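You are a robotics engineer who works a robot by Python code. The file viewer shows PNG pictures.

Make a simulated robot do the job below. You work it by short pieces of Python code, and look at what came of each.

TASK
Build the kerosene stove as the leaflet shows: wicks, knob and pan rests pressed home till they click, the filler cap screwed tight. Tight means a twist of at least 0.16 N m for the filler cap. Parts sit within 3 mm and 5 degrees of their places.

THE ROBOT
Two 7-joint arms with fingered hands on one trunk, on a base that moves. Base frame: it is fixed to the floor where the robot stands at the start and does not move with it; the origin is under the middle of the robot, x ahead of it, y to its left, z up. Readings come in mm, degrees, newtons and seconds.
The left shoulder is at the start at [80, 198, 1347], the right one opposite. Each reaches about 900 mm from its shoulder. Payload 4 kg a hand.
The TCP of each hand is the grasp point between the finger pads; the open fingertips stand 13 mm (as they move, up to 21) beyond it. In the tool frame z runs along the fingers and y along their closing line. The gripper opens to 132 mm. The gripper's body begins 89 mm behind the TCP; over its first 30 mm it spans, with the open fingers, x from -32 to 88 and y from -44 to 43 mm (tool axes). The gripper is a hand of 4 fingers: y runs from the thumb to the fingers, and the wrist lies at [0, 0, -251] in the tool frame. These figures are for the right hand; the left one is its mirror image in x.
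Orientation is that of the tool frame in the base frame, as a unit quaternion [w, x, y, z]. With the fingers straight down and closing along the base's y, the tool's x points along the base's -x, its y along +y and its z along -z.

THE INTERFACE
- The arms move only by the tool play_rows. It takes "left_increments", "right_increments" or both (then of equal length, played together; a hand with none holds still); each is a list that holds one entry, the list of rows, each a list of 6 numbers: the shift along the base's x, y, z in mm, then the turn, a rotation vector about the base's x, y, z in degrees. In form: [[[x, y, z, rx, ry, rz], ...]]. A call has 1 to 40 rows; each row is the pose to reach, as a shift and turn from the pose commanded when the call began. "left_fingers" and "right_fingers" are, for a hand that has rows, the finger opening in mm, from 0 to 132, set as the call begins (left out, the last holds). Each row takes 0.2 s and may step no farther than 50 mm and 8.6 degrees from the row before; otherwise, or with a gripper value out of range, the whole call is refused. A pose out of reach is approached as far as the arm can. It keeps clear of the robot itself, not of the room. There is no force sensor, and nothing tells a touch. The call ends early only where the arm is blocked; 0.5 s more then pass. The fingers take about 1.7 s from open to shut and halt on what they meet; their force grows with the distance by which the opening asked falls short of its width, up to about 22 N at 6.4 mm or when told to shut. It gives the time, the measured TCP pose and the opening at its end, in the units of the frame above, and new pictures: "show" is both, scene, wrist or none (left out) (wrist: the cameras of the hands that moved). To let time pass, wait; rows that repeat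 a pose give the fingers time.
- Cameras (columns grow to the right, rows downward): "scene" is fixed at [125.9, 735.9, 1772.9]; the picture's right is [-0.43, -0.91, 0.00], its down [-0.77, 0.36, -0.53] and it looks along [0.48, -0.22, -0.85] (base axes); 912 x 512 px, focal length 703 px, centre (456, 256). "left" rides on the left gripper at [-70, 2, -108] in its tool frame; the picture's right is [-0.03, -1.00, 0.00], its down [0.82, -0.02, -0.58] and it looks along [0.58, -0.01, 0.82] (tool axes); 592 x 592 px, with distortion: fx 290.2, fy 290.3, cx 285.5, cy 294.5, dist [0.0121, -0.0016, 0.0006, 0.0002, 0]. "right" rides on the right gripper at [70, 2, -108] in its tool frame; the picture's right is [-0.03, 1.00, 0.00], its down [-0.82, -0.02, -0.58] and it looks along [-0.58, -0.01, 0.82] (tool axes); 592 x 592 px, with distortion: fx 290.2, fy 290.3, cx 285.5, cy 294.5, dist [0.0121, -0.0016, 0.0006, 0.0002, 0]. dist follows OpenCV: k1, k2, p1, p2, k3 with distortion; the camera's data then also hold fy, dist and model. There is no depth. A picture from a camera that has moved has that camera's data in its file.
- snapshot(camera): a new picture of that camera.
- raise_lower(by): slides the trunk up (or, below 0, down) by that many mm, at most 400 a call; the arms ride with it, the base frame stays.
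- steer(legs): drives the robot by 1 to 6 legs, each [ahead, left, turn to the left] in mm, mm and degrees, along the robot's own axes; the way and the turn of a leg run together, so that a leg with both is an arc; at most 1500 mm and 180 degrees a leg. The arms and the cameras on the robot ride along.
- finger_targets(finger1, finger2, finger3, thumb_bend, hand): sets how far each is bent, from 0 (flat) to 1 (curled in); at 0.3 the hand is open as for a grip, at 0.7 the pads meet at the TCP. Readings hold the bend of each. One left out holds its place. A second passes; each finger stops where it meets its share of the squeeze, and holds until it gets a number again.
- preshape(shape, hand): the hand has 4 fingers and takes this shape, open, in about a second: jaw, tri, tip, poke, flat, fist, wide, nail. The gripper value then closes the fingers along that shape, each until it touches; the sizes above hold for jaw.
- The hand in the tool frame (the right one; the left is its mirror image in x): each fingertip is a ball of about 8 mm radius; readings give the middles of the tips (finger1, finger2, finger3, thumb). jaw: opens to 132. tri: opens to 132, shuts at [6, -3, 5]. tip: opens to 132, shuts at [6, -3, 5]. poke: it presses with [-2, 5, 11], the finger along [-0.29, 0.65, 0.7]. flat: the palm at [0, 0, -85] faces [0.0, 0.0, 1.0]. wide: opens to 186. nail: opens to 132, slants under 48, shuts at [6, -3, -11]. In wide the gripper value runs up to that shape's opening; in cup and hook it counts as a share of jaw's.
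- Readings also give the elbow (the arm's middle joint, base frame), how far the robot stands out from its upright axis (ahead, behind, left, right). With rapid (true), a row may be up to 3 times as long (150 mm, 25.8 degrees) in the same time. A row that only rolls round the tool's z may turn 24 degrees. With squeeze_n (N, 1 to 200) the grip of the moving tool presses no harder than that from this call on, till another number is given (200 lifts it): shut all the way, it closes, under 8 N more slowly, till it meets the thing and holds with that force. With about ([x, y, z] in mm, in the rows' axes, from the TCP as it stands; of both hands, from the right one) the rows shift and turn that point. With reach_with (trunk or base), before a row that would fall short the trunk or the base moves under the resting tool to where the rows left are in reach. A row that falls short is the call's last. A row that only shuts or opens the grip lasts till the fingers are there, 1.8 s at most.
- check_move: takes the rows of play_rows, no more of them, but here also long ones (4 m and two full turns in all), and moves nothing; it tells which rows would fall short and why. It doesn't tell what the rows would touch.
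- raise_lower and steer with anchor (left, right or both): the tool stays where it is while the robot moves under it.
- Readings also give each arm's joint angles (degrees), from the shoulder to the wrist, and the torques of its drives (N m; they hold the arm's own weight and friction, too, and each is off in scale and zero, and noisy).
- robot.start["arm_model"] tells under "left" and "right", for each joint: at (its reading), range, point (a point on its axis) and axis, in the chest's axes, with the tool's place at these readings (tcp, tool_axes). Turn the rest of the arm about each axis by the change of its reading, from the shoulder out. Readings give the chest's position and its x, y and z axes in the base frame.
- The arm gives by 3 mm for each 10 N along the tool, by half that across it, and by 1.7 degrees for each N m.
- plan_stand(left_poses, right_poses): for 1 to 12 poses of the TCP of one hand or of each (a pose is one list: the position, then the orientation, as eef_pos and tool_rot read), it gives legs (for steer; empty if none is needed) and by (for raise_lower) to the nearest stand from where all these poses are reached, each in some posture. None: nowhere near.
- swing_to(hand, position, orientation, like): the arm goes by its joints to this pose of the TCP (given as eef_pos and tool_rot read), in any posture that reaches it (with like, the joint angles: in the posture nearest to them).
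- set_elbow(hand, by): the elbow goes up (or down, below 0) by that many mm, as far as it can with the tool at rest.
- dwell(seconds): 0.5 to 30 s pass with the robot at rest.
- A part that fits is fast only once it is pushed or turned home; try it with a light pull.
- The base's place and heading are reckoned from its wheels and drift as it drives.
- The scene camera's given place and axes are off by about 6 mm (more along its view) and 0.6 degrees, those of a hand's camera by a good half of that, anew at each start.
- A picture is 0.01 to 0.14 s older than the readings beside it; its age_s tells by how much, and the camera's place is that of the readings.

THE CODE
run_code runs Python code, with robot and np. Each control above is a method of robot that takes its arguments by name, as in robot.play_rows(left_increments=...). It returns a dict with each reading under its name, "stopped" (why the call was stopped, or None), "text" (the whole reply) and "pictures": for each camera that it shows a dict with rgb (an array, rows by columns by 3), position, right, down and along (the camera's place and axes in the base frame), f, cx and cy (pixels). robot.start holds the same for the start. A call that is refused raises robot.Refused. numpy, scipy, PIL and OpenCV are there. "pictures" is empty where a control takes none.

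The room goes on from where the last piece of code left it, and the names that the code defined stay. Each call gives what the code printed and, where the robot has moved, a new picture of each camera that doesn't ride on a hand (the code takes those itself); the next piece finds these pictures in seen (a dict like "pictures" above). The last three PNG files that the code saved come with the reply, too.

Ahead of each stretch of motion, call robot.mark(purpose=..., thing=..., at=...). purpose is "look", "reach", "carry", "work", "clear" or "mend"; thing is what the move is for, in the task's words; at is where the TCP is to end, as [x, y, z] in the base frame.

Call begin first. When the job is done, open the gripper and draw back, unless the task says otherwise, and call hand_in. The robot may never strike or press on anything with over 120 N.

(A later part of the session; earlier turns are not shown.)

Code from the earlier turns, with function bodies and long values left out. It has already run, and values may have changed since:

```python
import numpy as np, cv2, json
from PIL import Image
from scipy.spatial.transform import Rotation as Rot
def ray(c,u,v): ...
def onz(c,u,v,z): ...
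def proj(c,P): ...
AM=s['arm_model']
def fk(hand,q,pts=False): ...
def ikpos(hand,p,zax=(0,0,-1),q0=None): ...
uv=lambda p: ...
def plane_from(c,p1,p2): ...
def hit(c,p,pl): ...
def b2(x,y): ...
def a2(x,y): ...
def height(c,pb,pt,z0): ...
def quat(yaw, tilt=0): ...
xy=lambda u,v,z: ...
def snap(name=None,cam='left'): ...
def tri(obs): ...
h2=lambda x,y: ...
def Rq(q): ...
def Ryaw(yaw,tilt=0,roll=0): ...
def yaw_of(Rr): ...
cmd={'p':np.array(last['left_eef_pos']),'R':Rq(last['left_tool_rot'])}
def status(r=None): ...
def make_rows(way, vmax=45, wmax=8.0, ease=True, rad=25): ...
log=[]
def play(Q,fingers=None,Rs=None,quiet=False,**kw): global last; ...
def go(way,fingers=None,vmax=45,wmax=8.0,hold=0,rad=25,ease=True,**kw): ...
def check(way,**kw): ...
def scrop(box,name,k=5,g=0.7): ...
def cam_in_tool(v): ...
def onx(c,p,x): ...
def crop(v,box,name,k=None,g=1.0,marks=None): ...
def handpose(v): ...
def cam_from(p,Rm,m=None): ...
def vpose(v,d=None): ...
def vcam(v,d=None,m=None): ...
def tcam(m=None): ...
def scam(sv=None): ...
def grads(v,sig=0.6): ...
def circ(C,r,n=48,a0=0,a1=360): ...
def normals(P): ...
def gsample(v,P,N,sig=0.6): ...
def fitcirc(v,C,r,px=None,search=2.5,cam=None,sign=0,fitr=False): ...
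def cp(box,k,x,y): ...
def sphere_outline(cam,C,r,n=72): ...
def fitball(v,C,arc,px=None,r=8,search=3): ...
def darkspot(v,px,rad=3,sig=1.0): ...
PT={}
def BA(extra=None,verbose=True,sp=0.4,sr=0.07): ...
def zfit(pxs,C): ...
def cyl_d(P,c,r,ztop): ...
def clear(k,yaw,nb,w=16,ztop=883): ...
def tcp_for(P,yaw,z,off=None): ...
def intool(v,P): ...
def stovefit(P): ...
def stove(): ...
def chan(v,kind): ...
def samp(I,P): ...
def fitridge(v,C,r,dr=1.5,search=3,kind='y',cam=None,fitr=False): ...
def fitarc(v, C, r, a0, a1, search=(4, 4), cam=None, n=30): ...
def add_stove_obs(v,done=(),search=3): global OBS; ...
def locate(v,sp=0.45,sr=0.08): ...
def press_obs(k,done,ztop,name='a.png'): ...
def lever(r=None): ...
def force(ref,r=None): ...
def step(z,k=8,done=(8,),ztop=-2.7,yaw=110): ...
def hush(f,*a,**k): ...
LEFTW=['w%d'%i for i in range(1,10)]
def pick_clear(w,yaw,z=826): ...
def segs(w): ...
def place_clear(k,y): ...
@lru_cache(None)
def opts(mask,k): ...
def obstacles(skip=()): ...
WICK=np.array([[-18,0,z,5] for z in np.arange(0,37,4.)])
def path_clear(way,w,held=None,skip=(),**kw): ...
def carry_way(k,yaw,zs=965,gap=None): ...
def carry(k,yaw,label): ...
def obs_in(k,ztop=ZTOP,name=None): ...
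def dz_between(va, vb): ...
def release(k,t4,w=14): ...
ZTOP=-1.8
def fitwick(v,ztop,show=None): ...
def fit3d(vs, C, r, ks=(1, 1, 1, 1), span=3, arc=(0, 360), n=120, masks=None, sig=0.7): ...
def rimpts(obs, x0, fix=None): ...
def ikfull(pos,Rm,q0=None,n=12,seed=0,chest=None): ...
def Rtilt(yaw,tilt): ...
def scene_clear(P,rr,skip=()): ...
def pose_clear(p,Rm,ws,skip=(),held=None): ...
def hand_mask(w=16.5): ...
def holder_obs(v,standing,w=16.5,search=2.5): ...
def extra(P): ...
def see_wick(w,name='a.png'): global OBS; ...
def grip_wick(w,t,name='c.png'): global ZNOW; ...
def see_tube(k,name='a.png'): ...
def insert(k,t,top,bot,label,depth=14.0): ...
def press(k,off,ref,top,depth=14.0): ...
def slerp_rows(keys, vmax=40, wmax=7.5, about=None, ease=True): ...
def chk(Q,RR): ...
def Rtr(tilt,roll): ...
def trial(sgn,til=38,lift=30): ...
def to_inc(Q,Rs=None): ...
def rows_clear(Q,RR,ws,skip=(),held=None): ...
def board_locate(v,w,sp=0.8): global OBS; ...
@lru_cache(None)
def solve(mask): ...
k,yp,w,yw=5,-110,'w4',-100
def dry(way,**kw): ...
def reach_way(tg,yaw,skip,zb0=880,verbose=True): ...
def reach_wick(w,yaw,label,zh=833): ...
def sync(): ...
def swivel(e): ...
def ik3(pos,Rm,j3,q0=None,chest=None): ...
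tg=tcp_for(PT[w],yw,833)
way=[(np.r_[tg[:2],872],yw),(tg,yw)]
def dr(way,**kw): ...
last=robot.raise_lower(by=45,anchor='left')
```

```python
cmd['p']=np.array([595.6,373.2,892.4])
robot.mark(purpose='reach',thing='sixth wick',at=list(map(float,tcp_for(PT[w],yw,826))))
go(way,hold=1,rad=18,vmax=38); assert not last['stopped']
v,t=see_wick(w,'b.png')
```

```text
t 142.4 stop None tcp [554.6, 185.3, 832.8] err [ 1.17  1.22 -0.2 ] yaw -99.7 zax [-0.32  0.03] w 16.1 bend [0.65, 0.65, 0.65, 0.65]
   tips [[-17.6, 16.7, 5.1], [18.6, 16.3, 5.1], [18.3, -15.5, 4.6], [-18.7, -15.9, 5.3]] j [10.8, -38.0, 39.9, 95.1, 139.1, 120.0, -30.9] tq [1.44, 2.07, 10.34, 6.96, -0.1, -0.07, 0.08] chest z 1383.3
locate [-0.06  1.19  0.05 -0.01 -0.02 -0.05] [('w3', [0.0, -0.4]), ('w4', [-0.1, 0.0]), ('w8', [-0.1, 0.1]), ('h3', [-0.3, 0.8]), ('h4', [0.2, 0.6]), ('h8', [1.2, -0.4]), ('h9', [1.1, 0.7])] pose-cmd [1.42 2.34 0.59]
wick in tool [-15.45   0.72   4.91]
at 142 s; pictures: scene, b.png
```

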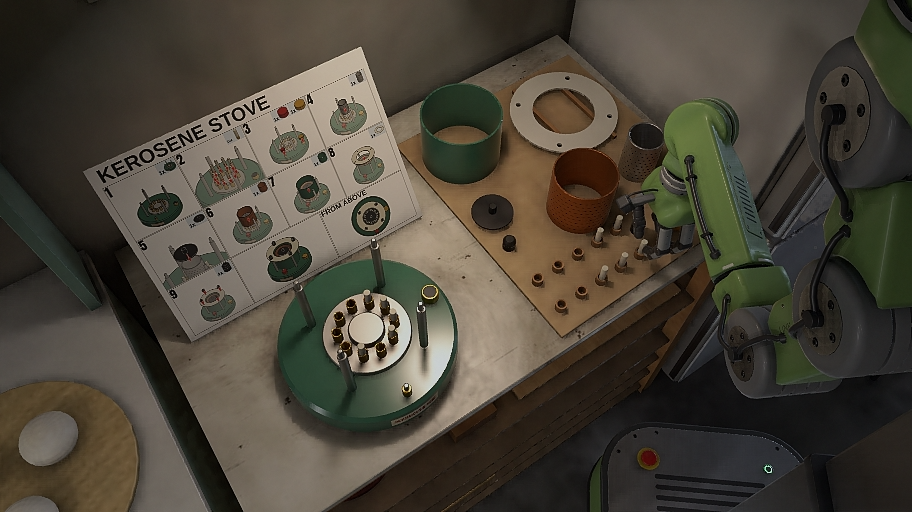

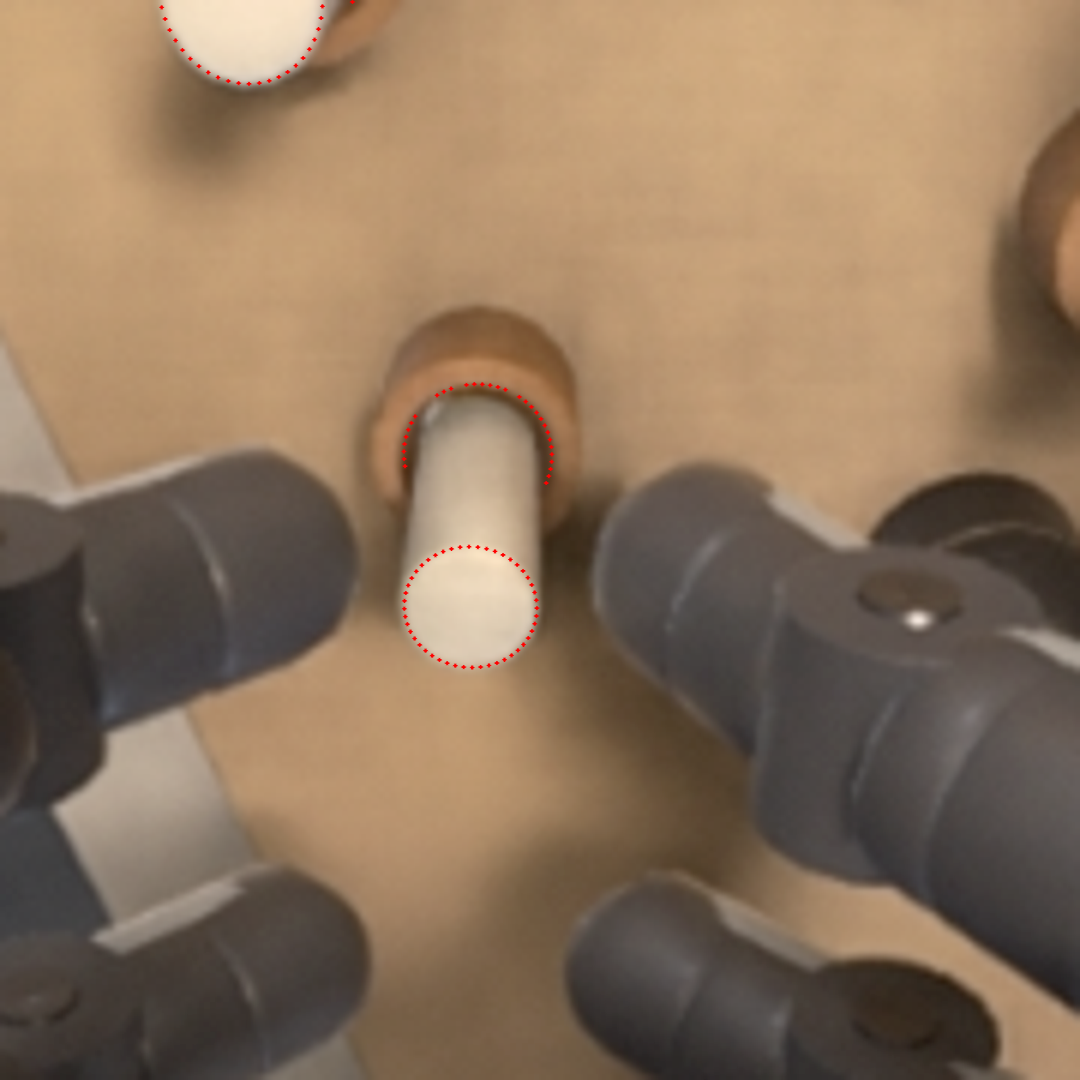

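```python
def grip_wick(w,t,name='c.png'):
    y=cmd['yaw']
    for it in range(2):
        e=t-np.array([-18.2,0.3,ZTOP])
        if it and abs(e[0])<0.45 and abs(e[1])<0.9 and abs(e[2])<1.0: break
        d=Ryaw(y).apply(e); go([(cmd['p']+d*[1,1,.4],y),(cmd['p']+d,y)],vmax=5,quiet=True,rad=2,hold=0)
        v,t=see_wick(w,None)
    play(np.array([np.r_[cmd['p'],y]]),fingers=0,quiet=True,squeeze_n=8); LEFTW.remove(w); print('tips',last['left_fingertips'],last['left_gripper_width'])
    global ZNOW; ZNOW=t[2]
    v=snap(); top,fer,bot,m2=fitwick(v,ZNOW); crop(v,(215,160,345,280),name,9,0.8,m2); return top
top=grip_wick(w,t)
def carry_way(k,yaw,verbose=True):
    tg=tcp_for(PT['U%d'%k],yaw,903,off=(-18.1,0.5)); p0=cmd['p'].copy(); y0=cmd['yaw']; g=np.array([605.5,599.5])
    for zs_,f in ((955,0),(965,.5),(975,1),(990,1),(1010,1)):
        m0=np.array([590.,480.]); mid=(1-f)*(m0*.35+tg[:2]*.65)+f*g if tg[1]>625 else (m0*.35+tg[:2]*.65)
        a=p0[:2]*.85+m0*.15
        way=[(p0+[0,0,35],y0),(np.r_[a,900],y0+(yaw-y0)*.1),(np.r_[m0,zs_-25],y0+(yaw-y0)*.7),(np.r_[mid,zs_],y0+(yaw-y0)*.95),(np.r_[tg[:2],zs_-8],yaw),(tg,yaw)]
        pc=path_clear(way,-5,WICK,skip=('U%d'%k,),rad=18); dp=min([d for d,n in pc if n[0]=='P']+[99])
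        if dp>=9.5: break
    print('carry z',zs_,pc,len(make_rows(way,rad=18)),dr(way,rad=18)); return way,pc
way,pc=carry_way(k,yp)
```

```text
locate [ 0.44  2.35  0.5  -0.01 -0.02 -0.06] [('w3', [0.0, -0.6]), ('w4', [-0.1, 0.2]), ('w8', [-0.0, 0.1]), ('h3', [-0.9, 0.7]), ('h4', [-0.1, 0.7]), ('h8', [1.3, -0.6]), ('h9', [0.9, 0.6])] pose-cmd [ 1.17  2.19 -0.19]
wick in tool [-18.4    0.09  -2.56]
tips [[-18.6, 10.6, 6.0], [18.1, 5.8, 4.2], [18.4, -5.6, 4.4], [-18.2, -10.0, 4.9]] 1.8
wick top [-18.46   1.11  -2.56] fer [-18.08   0.8   27.44] bot [-18.05   0.62  38.44] sc 15 11 6
carry z 990 [(10.2, 'P2'), (15.6, 'U6'), (16.2, 'U4'), (18.8, 'w3')] 16 ok
at 144 s; pictures: scene, c.png
```

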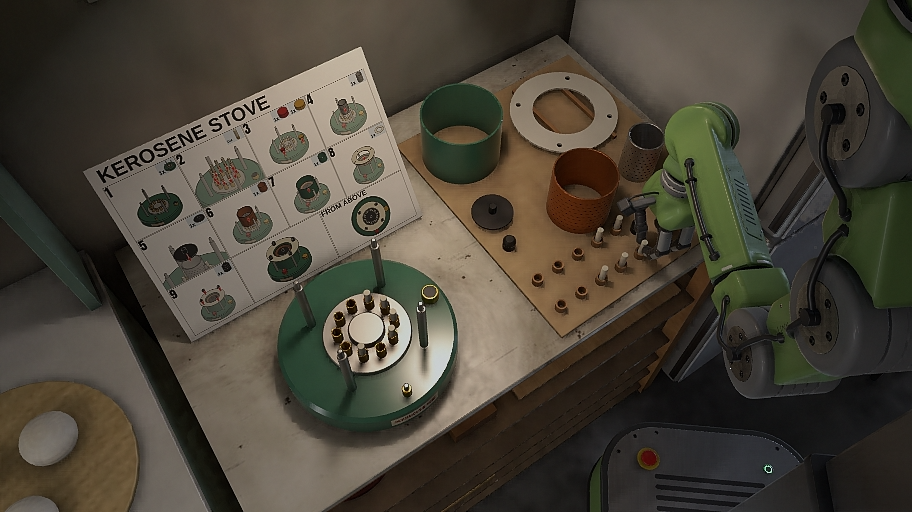

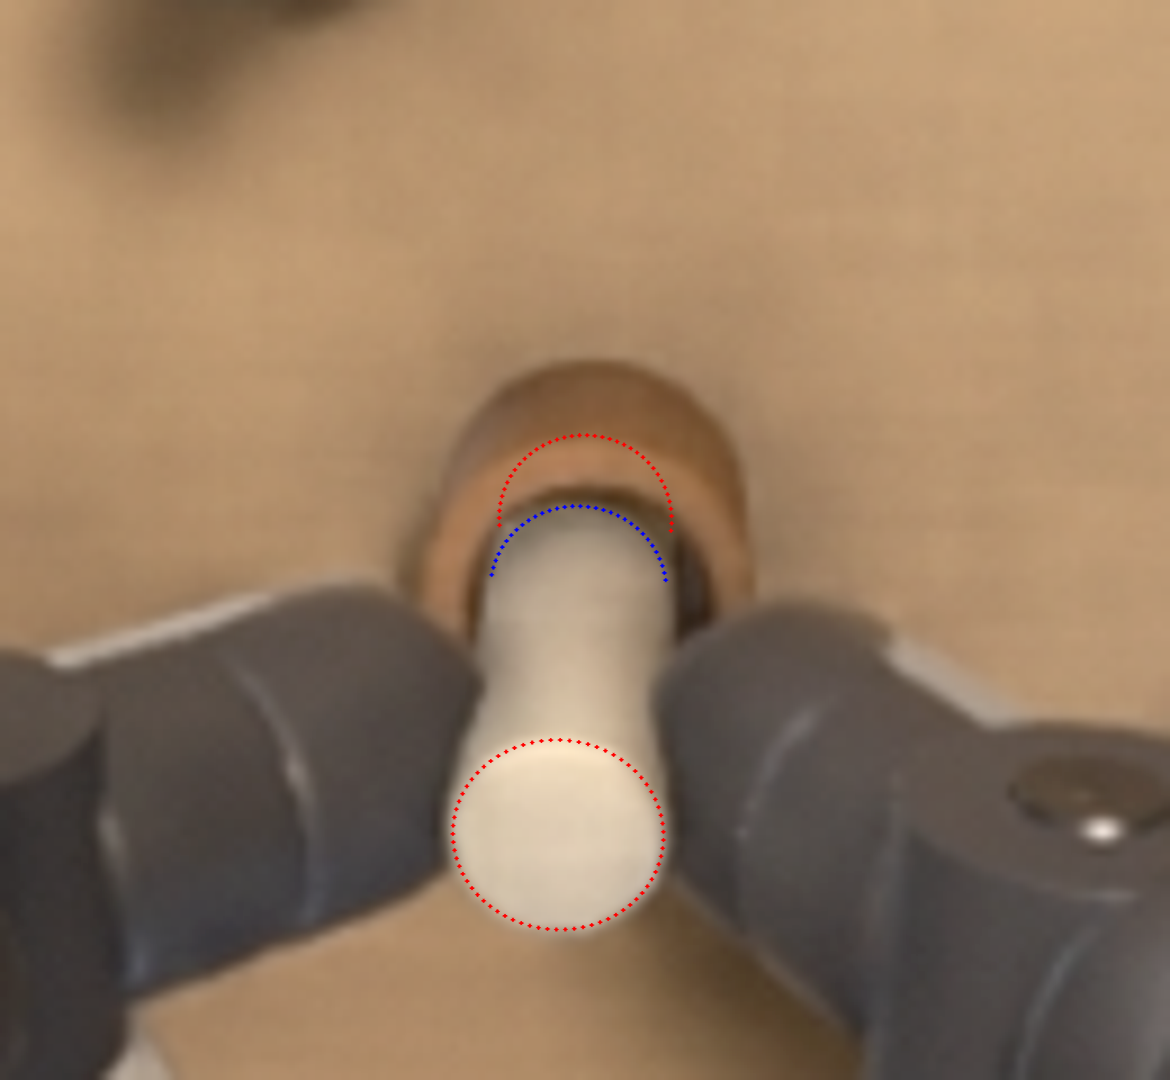

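```python
def carry_way(k,yaw,verbose=True):
    tg=tcp_for(PT['U%d'%k],yaw,903,off=(-18.1,0.5)); p0=cmd['p'].copy(); y0=cmd['yaw']; g=np.array([605.5,599.5])
    for zs_,f in ((955,0),(965,.5),(975,1),(990,1),(1010,1)):
        m0=np.array([590.,400.]); m1=np.array([595.,500.]); mid=(1-f)*(m1*.35+tg[:2]*.65)+f*g if tg[1]>625 else (m1*.35+tg[:2]*.65)
        a=p0[:2]*.85+m0*.15; L=np.linalg.norm(m0-p0[:2]); f0=L/(L+200)
        way=[(p0+[0,0,35],y0),(np.r_[a,890],y0+(yaw-y0)*.1),(np.r_[m0,905],y0+(yaw-y0)*f0),(np.r_[mid,zs_],y0+(yaw-y0)*.95),(np.r_[tg[:2],zs_-8],yaw),(tg,yaw)]
        pc=path_clear(way,-5,WICK,skip=('U%d'%k,),rad=18); dp=min([d for d,n in pc if n[0]=='P']+[99])
        if dp>=9.5: break
    r_=dr(way,rad=18); print('carry z',zs_,pc,len(make_rows(way,rad=18)),r_); assert r_=='ok'; return way,pc
carry(k,yp,'sixth wick'); assert not last['stopped']
v,t,top,fer,bot=see_tube(k)
```

```text
carry z 990 [(10.1, 'P2'), (15.6, 'U6'), (16.2, 'U4'), (16.6, 'w3')] 16 ok
STOPPED time: 145.6
left_eef_pos: [554.5, 184.3, 857.4]
left_tool_rot: [-0.001, -0.645, 0.764, 0.0]
left_gripper_width: 2.0
left_shape: tip
left_bend: [0.68, 0.71, 0.71, 0.69]
left_fingertips: [[-18.6, 10.6, 6.0], [18.1, 5.8, 4.2], [18.4, -5.6, 4.4], [-18.0, -8.9, 4.8]]
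left_joint angles: [10.6, -39.8, 43.3, 97.1, 135.9, 125.3, -33.7]
left_joint torques: [1.45, 2.15, 10.6, 6.95, -0.03, -0.06, 0.06]
left_elbow: [266.9, 288.4, 1089.5]
right_eef_pos: [402.9, -352.0, 1050.6]
right_tool_rot: [-0.001, 0.264, 0.964, 0.001]
right_gripper_width: 132.0
right_shape: jaw
right_bend: [0.3, 0.3, 0.3, 0.3]
right_fingertips: [[18.7, 74.1, 5.7], [-17.6, 74.6, 5.5], [-18.3, -74.8, 5.0], [17.9, -73.7, 4.6]]
right_joint angles: [14.3, -20.5, 87.4, 50.8, 106.7, 162.9, 2.4]
right_joint torques: [-1.21, 9.34, 11.51, 6.63, 0.04, -0.11, -0.09]
right_elbow: [200.1, -149.8, 1193.7]
left joints allow a turn about the tool's z of: [0.0, -210.0]
trunk travel left (down, up): [-792.0, 48.0]
robot x, y, heading: [151.8, 138.5, -30.7]
stands out: [514.0, 275.0, 334.0, 379.0]
chest position: [154.5, 138.9, 1383.4]
chest axes: [[0.8601, -0.5101, -0.0015], [0.5101, 0.8601, 0.0001], [0.0012, -0.0008, 1.0]]
stopped in row 4 (left hand): the arm was blocked (arm near the robot's body); the commanded pose is now the measured one
t 145.6 stop stopped in row 4 (left hand): the arm was blocked (arm near the robot's body); the commanded pose is now the measured one tcp [554.5, 184.3, 857.4] err [   5.44 -451.46  -45.6 ] yaw -99.7 zax [-0.09 -0.07] w 2.0 bend [0.68, 0.71, 0.71, 0.69]
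   tips [[-18.6, 10.6, 6.0], [18.1, 5.8, 4.2], [18.4, -5.6, 4.4], [-18.0, -8.9, 4.8]] j [10.6, -39.8, 43.3, 97.1, 135.9, 125.3, -33.7] tq [1.45, 2.15, 10.6, 6.95, -0.03, -0.06, 0.06] chest z 1383.4
Traceback (most recent call last):
  File "code98", line 10, in <module>
    carry(k,yp,'sixth wick'); assert not last['stopped']
                                     ^^^^^^^^^^^^^^^^^^^
AssertionError
at 146 s; pictures: scene
```

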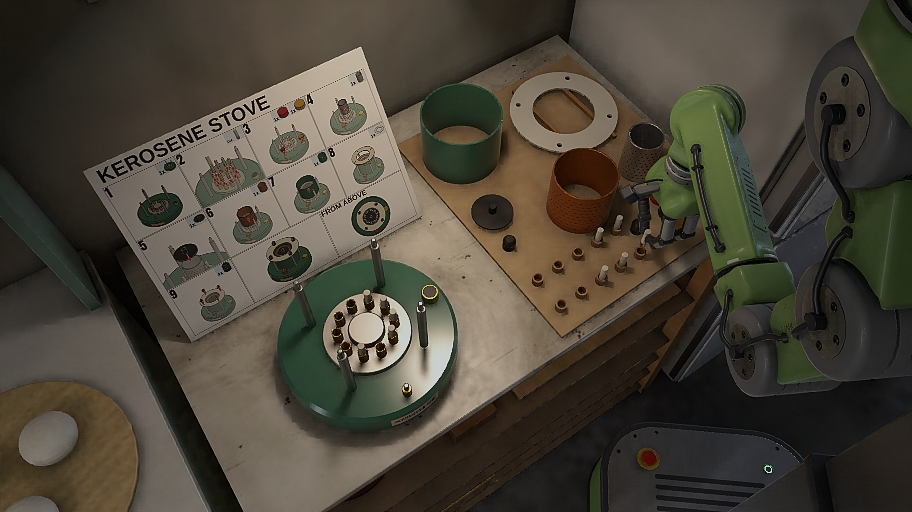

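```python
sync(); v=snap(); top,fer,bot,m2=fitwick(v,ZNOW)
S=np.array(last['chest position'])+np.array(last['chest axes']).T@np.array([78,197.3,0])
def one(p,yaw):
    inc,_=to_inc(np.array([np.r_[p,yaw]])); tx=robot.check_move(left_increments=[inc])['text'].split('\n')[0]
    return 'ok' if tx.startswith('every') else tx.split('(')[1][:120]
p0=cmd['p']
for a in (-20,-10,3,6,10,15,20,30,45):
    for dr_,dz in ((0,0),(0,35),(40,35)):
        d=(p0-S); d[2]=0; d=d*(1+dr_/np.linalg.norm(d)); p=S+Rot.from_euler('z',a,degrees=True).apply(d); p[2]=p0[2]+dz
        print(a,dr_,dz,p.round(0),one(p,cmd['yaw']+a))
for dy in (-40,-20,-10,10,40): print('yaw',dy,one(p0,cmd['yaw']+dy))
print(robot.start['text'][:1500])
Image.fromarray(seen['scene']['rgb'][0:420,600:912]).resize((936,1260),Image.LANCZOS).point(lambda x:255*(x/255)**.7).save('a.png')
```

```text
wick top [-18.32   1.11  -2.56] fer [-18.17   0.8   27.44] bot [-17.74   0.4   38.44] sc 16 16 11
-20 0 0 [512. 110. 857.] ok
-20 0 35 [512. 110. 892.] ok
-20 40 35 [542.  84. 892.] ok
-10 0 0 [536. 145. 857.] ok
-10 0 35 [536. 145. 892.] ok
-10 40 35 [571. 125. 892.] ok
3 0 0 [559. 197. 857.] ok
3 0 35 [559. 197. 892.] ok
3 40 35 [597. 185. 892.] ok
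6 0 0 [562. 209. 857.] ok
6 0 35 [562. 209. 892.] ok
6 40 35 [601. 199. 892.] ok
10 0 0 [566. 226. 857.] ok
10 0 35 [566. 226. 892.] ok
10 40 35 [605. 219. 892.] ok
15 0 0 [568. 247. 857.] ok
15 0 35 [568. 247. 892.] ok
15 40 35 [608. 244. 892.] ok
20 0 0 [569. 269. 857.] ok
20 0 35 [569. 269. 892.] ok
20 40 35 [609. 269. 892.] ok
30 0 0 [566. 312. 857.] ok
30 0 35 [566. 312. 892.] ok
30 40 35 [605. 319. 892.] ok
45 0 0 [546. 373. 857.] ok
45 0 35 [546. 373. 892.] ok
45 40 35 [582. 390. 892.] ok
yaw -40 ok
yaw -20 ok
yaw -10 ok
yaw 10 ok
yaw 40 ok
time: 0.0
left_eef_pos: [288.4, 444.9, 1005.6]
left_tool_rot: [-0.001, 0.0, 1.0, 0.0]
left_gripper_width: 131.8
left_shape: jaw
left_bend: [0.3, 0.3, 0.3, 0.3]
left_fingertips: [[-17.9, 73.6, 5.0], [17.8, 73.9, 4.6], [17.5, -74.3, 4.9], [-17.6, -74.1, 4.9]]
left_joint angles: [50.0, -44.2, 94.4, 67.8, 105.8, 163.9, 145.8]
left_joint torques: [1.07, 6.81, 15.58, 6.16, -0.12, 0.06, 0.13]
left_elbow: [101.5, 223.5, 1145.9]
right_eef_pos: [465.5, -295.7, 1005.5]
right_tool_rot: [-0.001, 0.0, 1.0, 0.0]
right_gripper_width: 132.0
right_shape: jaw
right_bend: [0.3, 0.3, 0.3, 0.3]
right_fingertips: [[18.7, 74.1, 5.7], [-17.6, 74.6, 5.5], [-18.3, -74.8, 5.0], [17.9, -73.7, 4.6]]
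right_joint angles: [14.3, -19.7, 83.1, 54.6, 105.8, 163.9, 1.5]
right_joint torques: [-1.0, 9.05, 11.62, 5.99, -0.1, -0.08, -0.01]
right_elbow: [186.0, -225.7, 1143.8]
trunk travel left (down, up): [-756.0, 84.0]
robot x, y, heading: [1.1, 2.2, 0.1]
stands out: [512.0, 275.0, 527.0, 378.0]
chest position: [2.4, -0.8, 1346.2]
chest axes: [[1.0, 0.0, -0.0013], [0.0, 1.0, -0.0002], [0.0013, 0.0002, 1.0]]
at 146 s; pictures: scene, a.png
```

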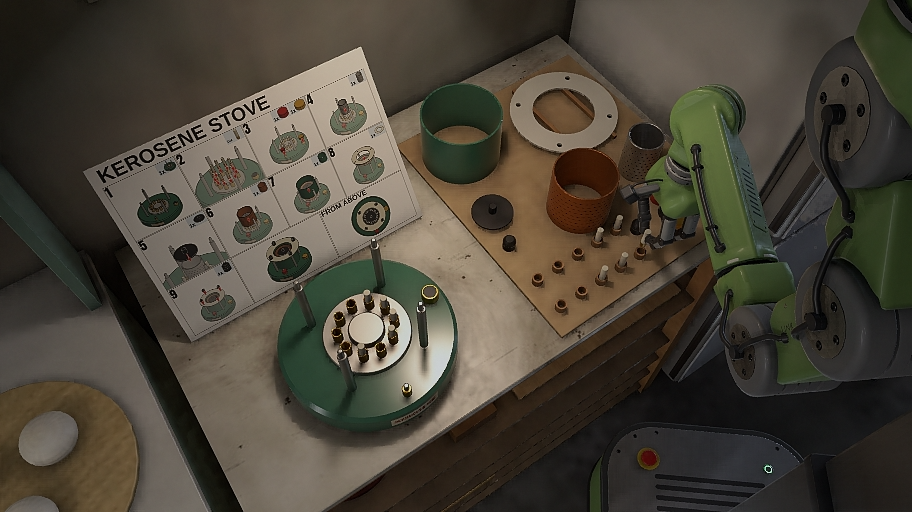

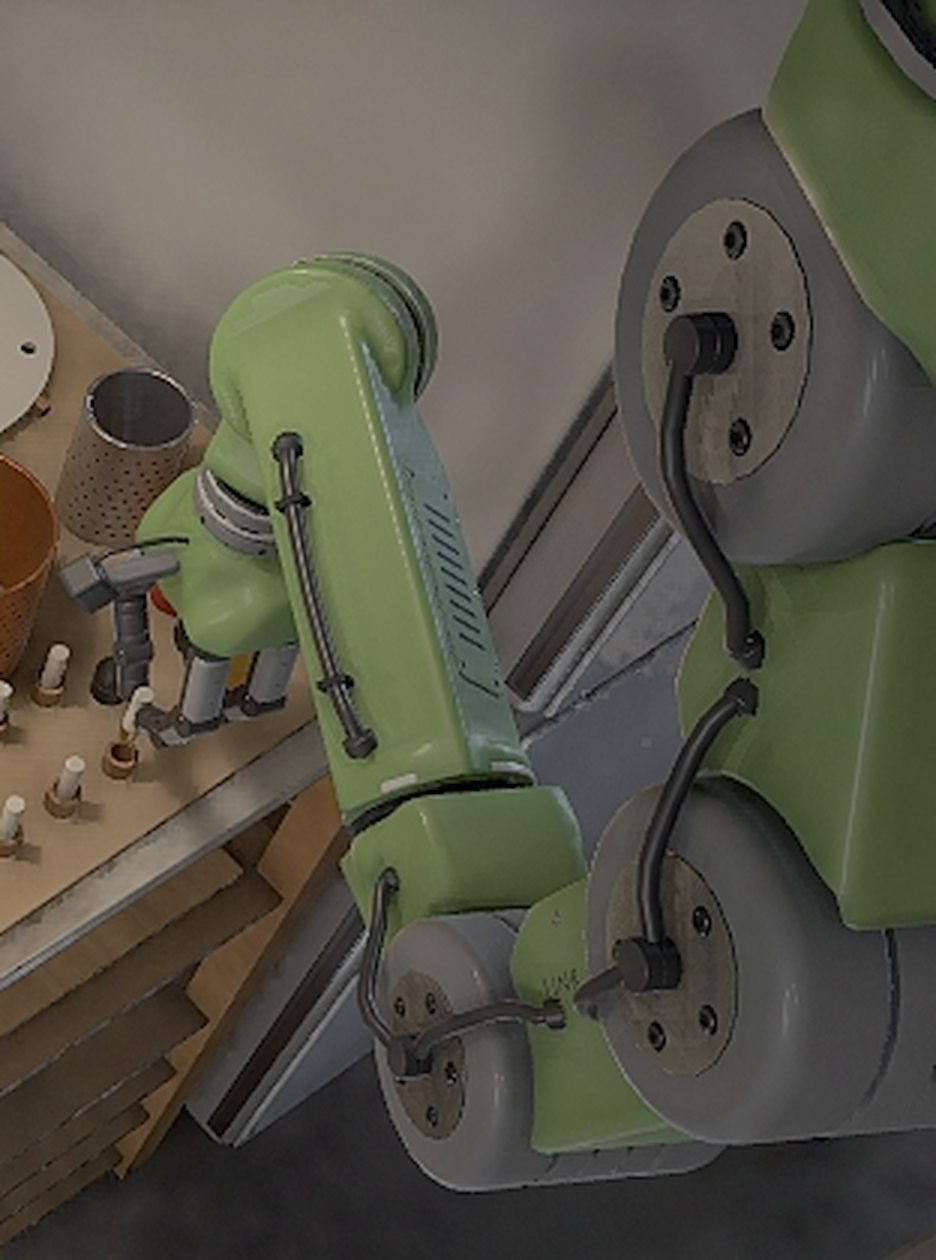

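```python
for pos in ([554,184,857],[559,215,890],[590,185,895],[600,250,903],[615,250,910],[605,330,905],[620,330,905],[600,420,915],[575,290,880]):
    s=''
    for j3 in (35,45,55):
        q,P,e=ik3(pos,Ryaw(-100),j3); s+=' | %s'%q[[0,1,2,3,5]].round(0)
    print(pos,s,pose_clear(np.array(pos,float),Ryaw(-100),[-5],held=WICK) if 0 else '')
tg=tcp_for(PT['U%d'%k],yp,903,off=(-18.1,0.5))
for x1,z1 in ((600,903),(610,910),(620,915)):
    way=[(np.array([x1-12,186,z1-6.]),-100),(np.array([x1,250.,z1]),-101),(np.array([x1+8,350.,z1+3]),-103),(np.array([612,470.,935]),-106),(np.array([605.5,599.5,990]),-109.5),(np.r_[tg[:2],982],yp),(tg,yp)]
    print(x1,z1,path_clear(way,-5,WICK,skip=('U%d'%k,),rad=18),dr(way,rad=18))
```

```text
[554, 184, 857]  | [ 11. -35.  35. 102. 128.] | [ 11. -40.  45.  95. 124.] | [ 11. -46.  55.  88. 120.] 
[559, 215, 890]  | [ 18. -35.  35. 108. 140.] | [ 18. -41.  45. 102. 135.] | [ 18. -47.  55.  95. 129.] 
[590, 185, 895]  | [ 13. -27.  35. 103. 143.] | [ 13. -33.  45.  96. 138.] | [ 13. -39.  55.  89. 133.] 
[600, 250, 903]  | [ 27. -27.  35. 104. 147.] | [ 27. -33.  45.  98. 141.] | [ 27. -39.  55.  91. 136.] 
[615, 250, 910]  | [ 27. -24.  35. 103. 150.] | [ 27. -30.  45.  96. 144.] | [ 27. -36.  55.  89. 138.] 
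[605, 330, 905]  | [ 43. -25.  35. 103. 148.] | [ 43. -31.  45.  96. 142.] | [ 43. -37.  55.  89. 137.] 
[620, 330, 905]  | [ 42. -22.  35. 100. 148.] | [ 42. -28.  45.  93. 142.] | [ 42. -34.  55.  86. 137.] 
[600, 420, 915]  | [ 59. -20.  35.  99. 152.] | [ 59. -25.  45.  92. 146.] | [ 59. -31.  55.  85. 140.] 
[575, 290, 880]  | [ 35. -33.  35. 105. 137.] | [ 35. -39.  45.  98. 132.] | [ 35. -45.  55.  91. 127.] 
600 903 [(10.2, 'P2'), (15.6, 'U6'), (16.1, 'orange'), (16.2, 'U4')] ok
610 910 [(10.1, 'P2'), (12.4, 'orange'), (15.6, 'U6'), (16.2, 'U4')] ok
620 915 [(2.6, 'orange'), (10.1, 'P2'), (15.6, 'U6'), (16.2, 'U4')] ok
at 146 s; pictures: scene
```

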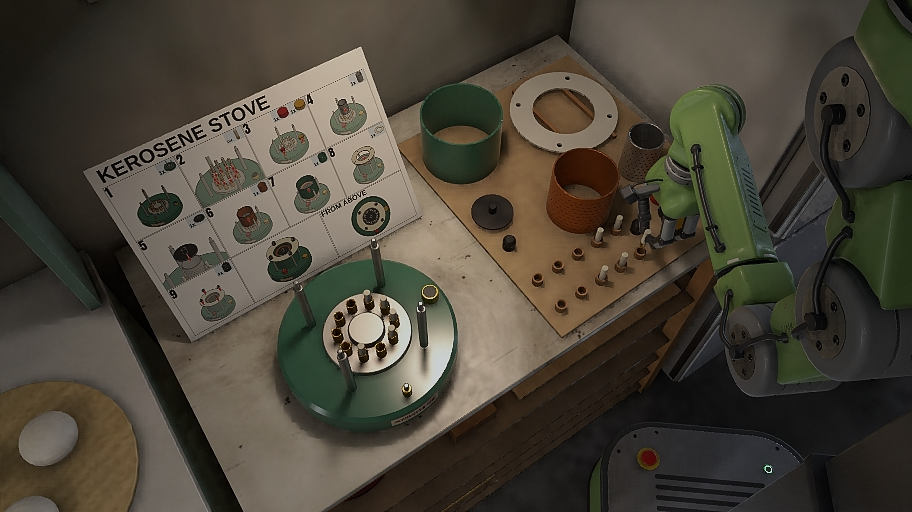

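```python
def rows_v(way,vnear=28,vmax=45,wmax=8.0,rad=18):
    D=np.vstack([np.r_[cmd['p'],cmd['yaw']],make_rows(way,1.5,1.5*wmax/vmax,ease=False,rad=rad)]) if 0 else None
    P=np.vstack([np.r_[cmd['p'],cmd['yaw']],dense(way,rad,vmax/wmax)]); d=np.diff(P,axis=0)
    S=np.array(last['chest position'])+np.array(last['chest axes']).T@np.array([78,197.3,0])
    rel=P[1:,:2]-S[:2]; h=np.degrees(np.arctan2(rel[:,1],rel[:,0]))+30.7; r=np.linalg.norm(rel,axis=1)
    near=np.interp(h,[0,8,45,60],[0,1,1,0])*np.interp(r,[300,350],[1,0]); vv=vmax+(vnear-vmax)*near
    T=np.r_[0,np.cumsum(np.maximum(np.linalg.norm(d[:,:3],axis=1)/vv,np.abs(d[:,3])/wmax))]; n=1
    while True:
        w_=np.ones(n)
        if n>=3: w_[0]=.55; w_[-1]=.4
        if n>=6: w_[0]=.45; w_[1]=.85; w_[-2]=.7; w_[-1]=.3
        if T[-1]/w_.sum()<=1: break
        n+=1
    ss=np.cumsum(w_)/w_.sum()*T[-1]
    return np.array([[np.interp(x,T,P[:,j]) for j in range(4)] for x in ss])
def dense(way,rad,kk):
    P=[np.r_[cmd['p'],cmd['yaw']]]+[np.r_[p,y] for p,y in way]; ln=lambda d:max(np.linalg.norm(d[:3]),abs(d[3])*kk); pts=[P[0]]
    for i in range(1,len(P)-1):
        a,b=P[i-1]-P[i],P[i+1]-P[i]; la,lb=ln(a),ln(b)
        if la<1e-6 or lb<1e-6: continue
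        ra=min(rad,la*0.45)/la; rb=min(rad,lb*0.45)/lb
        for t_ in np.linspace(0,1,9): pts.append((1-t_)**2*(P[i]+a*ra)+2*t_*(1-t_)*P[i]+t_*t_*(P[i]+b*rb))
    pts.append(P[-1]); out=[]
    for a,b in zip(pts[:-1],pts[1:]):
        m=max(1,int(ln(b-a)/4)); out+=[a+(b-a)*(j+1)/m for j in range(m)]
    return np.array(out)
def okrows(Q):
    inc,_=to_inc(Q); tx=robot.check_move(left_increments=[inc])['text']; return 'ok' if tx.startswith('every') else tx[:250]
x1,z1=605,903
way=[(np.array([x1-10,184,z1-6.]),-100),(np.array([x1,250.,z1]),-101),(np.array([x1+8,350.,z1+3]),-103),(np.array([612,470.,935]),-106),(np.array([605.5,599.5,990]),-109.5),(np.r_[tg[:2],982],yp),(tg,yp)]
Q=rows_v(way); print(len(Q),okrows(Q),path_clear(way,-5,WICK,skip=('U%d'%k,),rad=18))
robot.mark(purpose='carry',thing='sixth wick to its tube',at=[float(tg[0]),float(tg[1]),875.])
play(np.vstack([Q,Q[-1]])); assert not last['stopped']
v,t,top,fer,bot=see_tube(k)
```

```text
19 ok [(10.1, 'P2'), (12.2, 'orange'), (15.6, 'U6'), (16.2, 'U4')]
t 150.5 stop None tcp [548.2, 636.3, 902.6] err [-0.86  0.54 -0.4 ] yaw -109.8 zax [0.25 0.04] w 2.0 bend [0.68, 0.71, 0.71, 0.69]
   tips [[-18.1, 11.4, 5.3], [18.1, 5.8, 4.2], [18.4, -5.6, 4.4], [-18.0, -8.9, 4.8]] j [89.3, -9.3, 57.6, 52.7, 135.8, 125.9, -122.8] tq [0.5, 13.5, 16.55, 6.79, -0.18, 0.03, 0.09] chest z 1381.5
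locate [ 0.84  0.25 -0.91 -0.01  0.01 -0.01] [('U0', [-0.1, -0.0]), ('U1', [-0.1, -0.1]), ('U2', [0.0, 0.1]), ('U3', [0.3, 0.0]), ('U5', [0.0, -0.2])] pose-cmd [ 0.24  0.07 -0.26]
wick top [-18.63   0.98  -2.56] fer [-18.47   0.77  27.44] bot [-17.93   0.16  38.44] sc 9 14 9
tube in tool [-17.89   0.81  44.61]
at 151 s; pictures: scene, a.png
```

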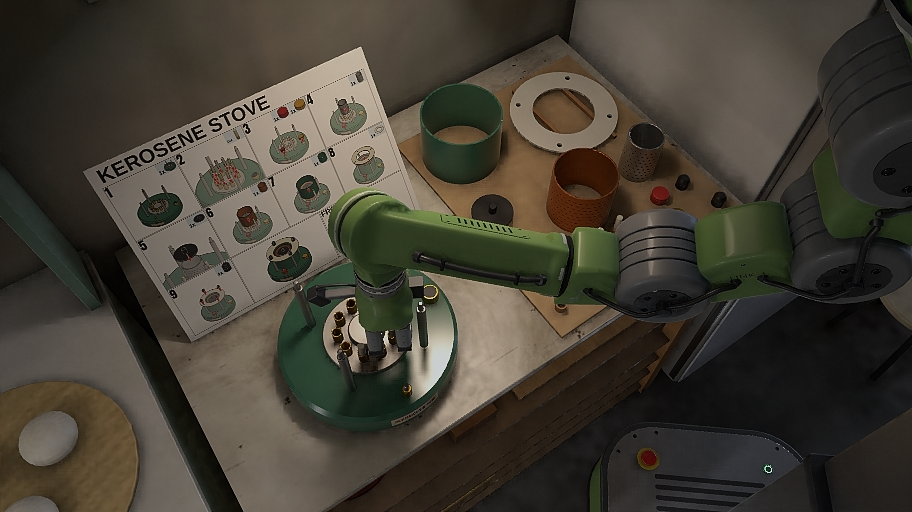

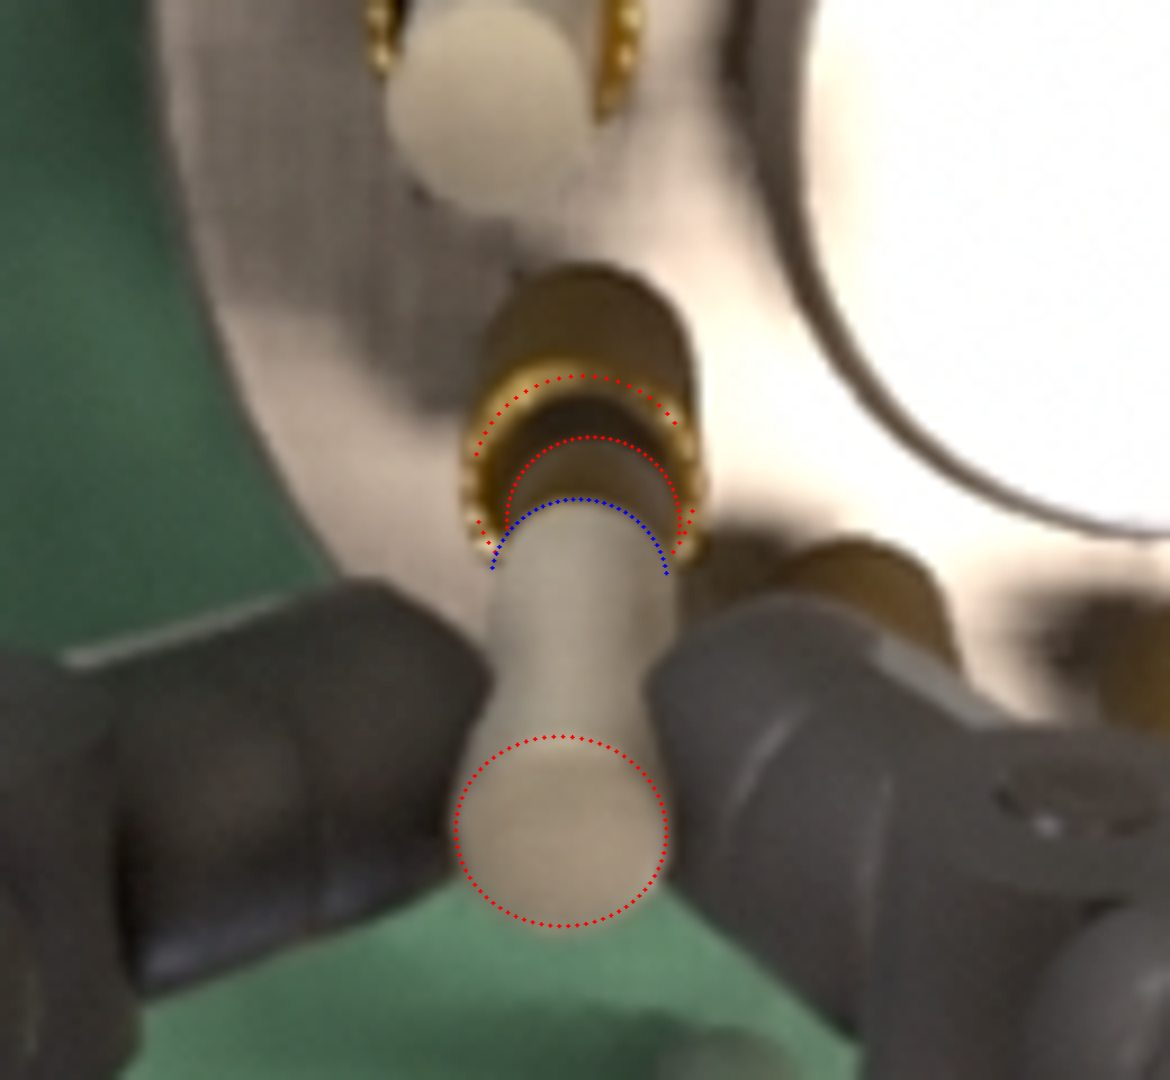

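```python
res=insert(k,t,top,bot,'sixth wick'); print(res,last['left_joint torques'],last['left_joint angles'])
```

```text
in: top shift [0.1  0.07 0.  ] tube [-17.83  -0.03  21.56] off 859.33 tq [0.96, 13.32, 15.99, 7.02, -0.09, -0.08, 0.12]
topped up from 19.0
pressed 19.4 N top shift [ 1.99 -0.7   0.  ] tube [-17.49   0.49  14.61]
pull -5.5 N top shift [ 1.07 -0.77  0.  ] tube [-18.12   0.18  16.89] held back 2.07 mm
(np.float64(2.0708203074151506), array([-18.12,   0.18,  16.89])) [2.55, 17.08, 18.06, 7.74, -0.83, -0.39, 0.14] [89.5, -7.8, 53.0, 52.4, 139.0, 120.7, -120.0]
at 155 s; pictures: scene, b.png
```

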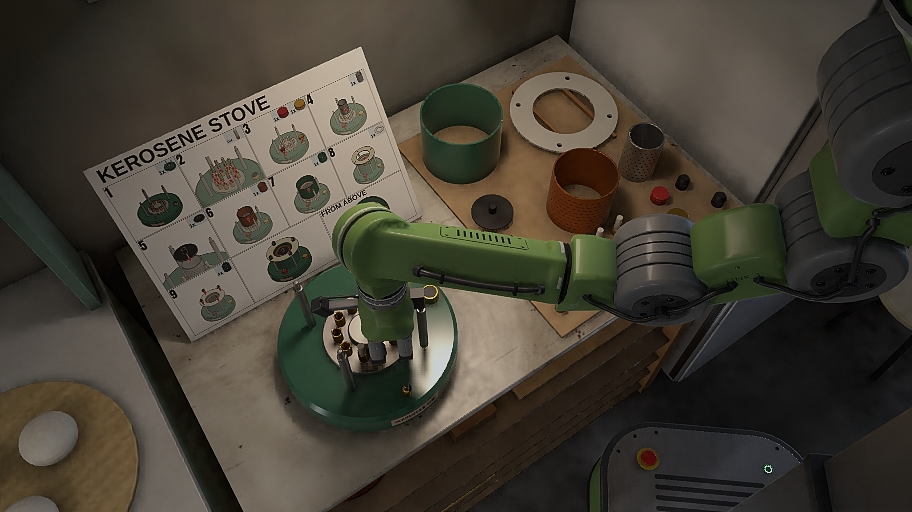

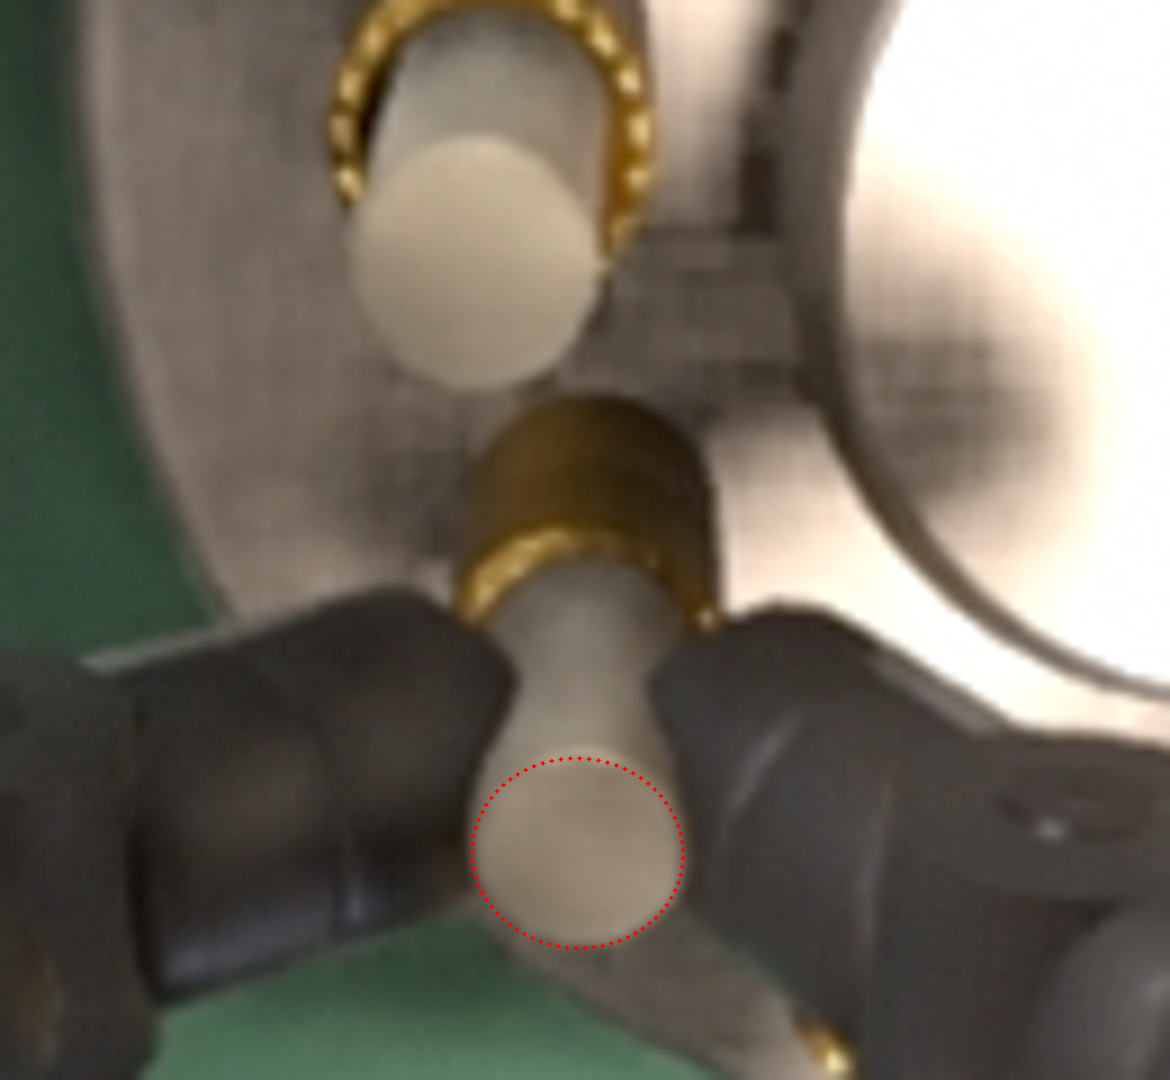

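```python
def wrench(ref,r=None,pt=(-18,0,5),mom=False):
    r=r or last; q=r['left_joint angles']; m=AM['left']; Rr=np.eye(3); t_=np.zeros(3); P=[];Ax=[]
    for i in range(7):
        p=np.array(m['point'][i]); a=np.array(m['axis'][i]); a=a/np.linalg.norm(a); P.append(Rr@p+t_); Ax.append(Rr@a)
        Ri=Rot.from_rotvec(a*np.radians(q[i]-m['at'][i])).as_matrix(); t_=Rr@(p-Ri@p)+t_; Rr=Rr@Ri
    T,B=fk('left',q); X=T+B@np.array(pt,float)
    J=np.array([np.cross(a,(X-p)/1000) for a,p in zip(Ax,P)]); sg=np.array([.35,.6,.45,.25,.07,.07,.06])
    if mom: J=np.c_[J,np.array(Ax)@B[:,2]]
    d=np.array(r['left_joint torques'])-np.array(ref['left_joint torques'])
    F,*_=np.linalg.lstsq(J/sg[:,None],d/sg,rcond=None)
    return np.r_[B.T@F[:3],F[3:]].round(2)   # force the hand exerts, tool axes (+z = pressing down)
n=len(log)
for a,bs in ((8,(12,25,29)),(35,(36,37,38)),(43,(44,45,46)),(55,(56,57,58,59)),(80,(81,82,83,84)),(85,(86,87,88)),(n-4,(n-3,n-2,n-1))):
    print(a,[list(wrench(log[a],log[b])) for b in bs])
```

```text
8 [[np.float64(1.22), np.float64(3.02), np.float64(19.64)], [np.float64(0.82), np.float64(3.68), np.float64(24.29)], [np.float64(-0.35), np.float64(-0.47), np.float64(-1.37)]]
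35 [[np.float64(-0.51), np.float64(-0.76), np.float64(20.34)], [np.float64(-0.04), np.float64(0.43), np.float64(-3.58)], [np.float64(-0.68), np.float64(-0.28), np.float64(0.01)]]
43 [[np.float64(-1.33), np.float64(-0.87), np.float64(18.77)], [np.float64(-0.31), np.float64(-2.17), np.float64(-5.49)], [np.float64(0.34), np.float64(-0.01), np.float64(-1.01)]]
55 [[np.float64(-1.38), np.float64(0.2), np.float64(22.45)], [np.float64(-1.03), np.float64(-0.36), np.float64(-1.34)], [np.float64(-1.33), np.float64(-1.04), np.float64(-5.17)], [np.float64(0.07), np.float64(-0.47), np.float64(-1.24)]]
80 [[np.float64(1.63), np.float64(0.08), np.float64(19.67)], [np.float64(1.81), np.float64(2.39), np.float64(-1.21)], [np.float64(3.13), np.float64(2.81), np.float64(-4.13)], [np.float64(-0.2), np.float64(4.35), np.float64(-4.97)]]
85 [[np.float64(-0.62), np.float64(-0.31), np.float64(0.54)], [np.float64(-0.26), np.float64(0.5), np.float64(-5.13)], [np.float64(0.05), np.float64(0.38), np.float64(0.29)]]
97 [[np.float64(-2.89), np.float64(1.69), np.float64(20.34)], [np.float64(-4.61), np.float64(1.71), np.float64(23.1)], [np.float64(0.09), np.float64(2.91), np.float64(-4.5)]]
at 155 s; pictures: none, as the robot has not moved
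```

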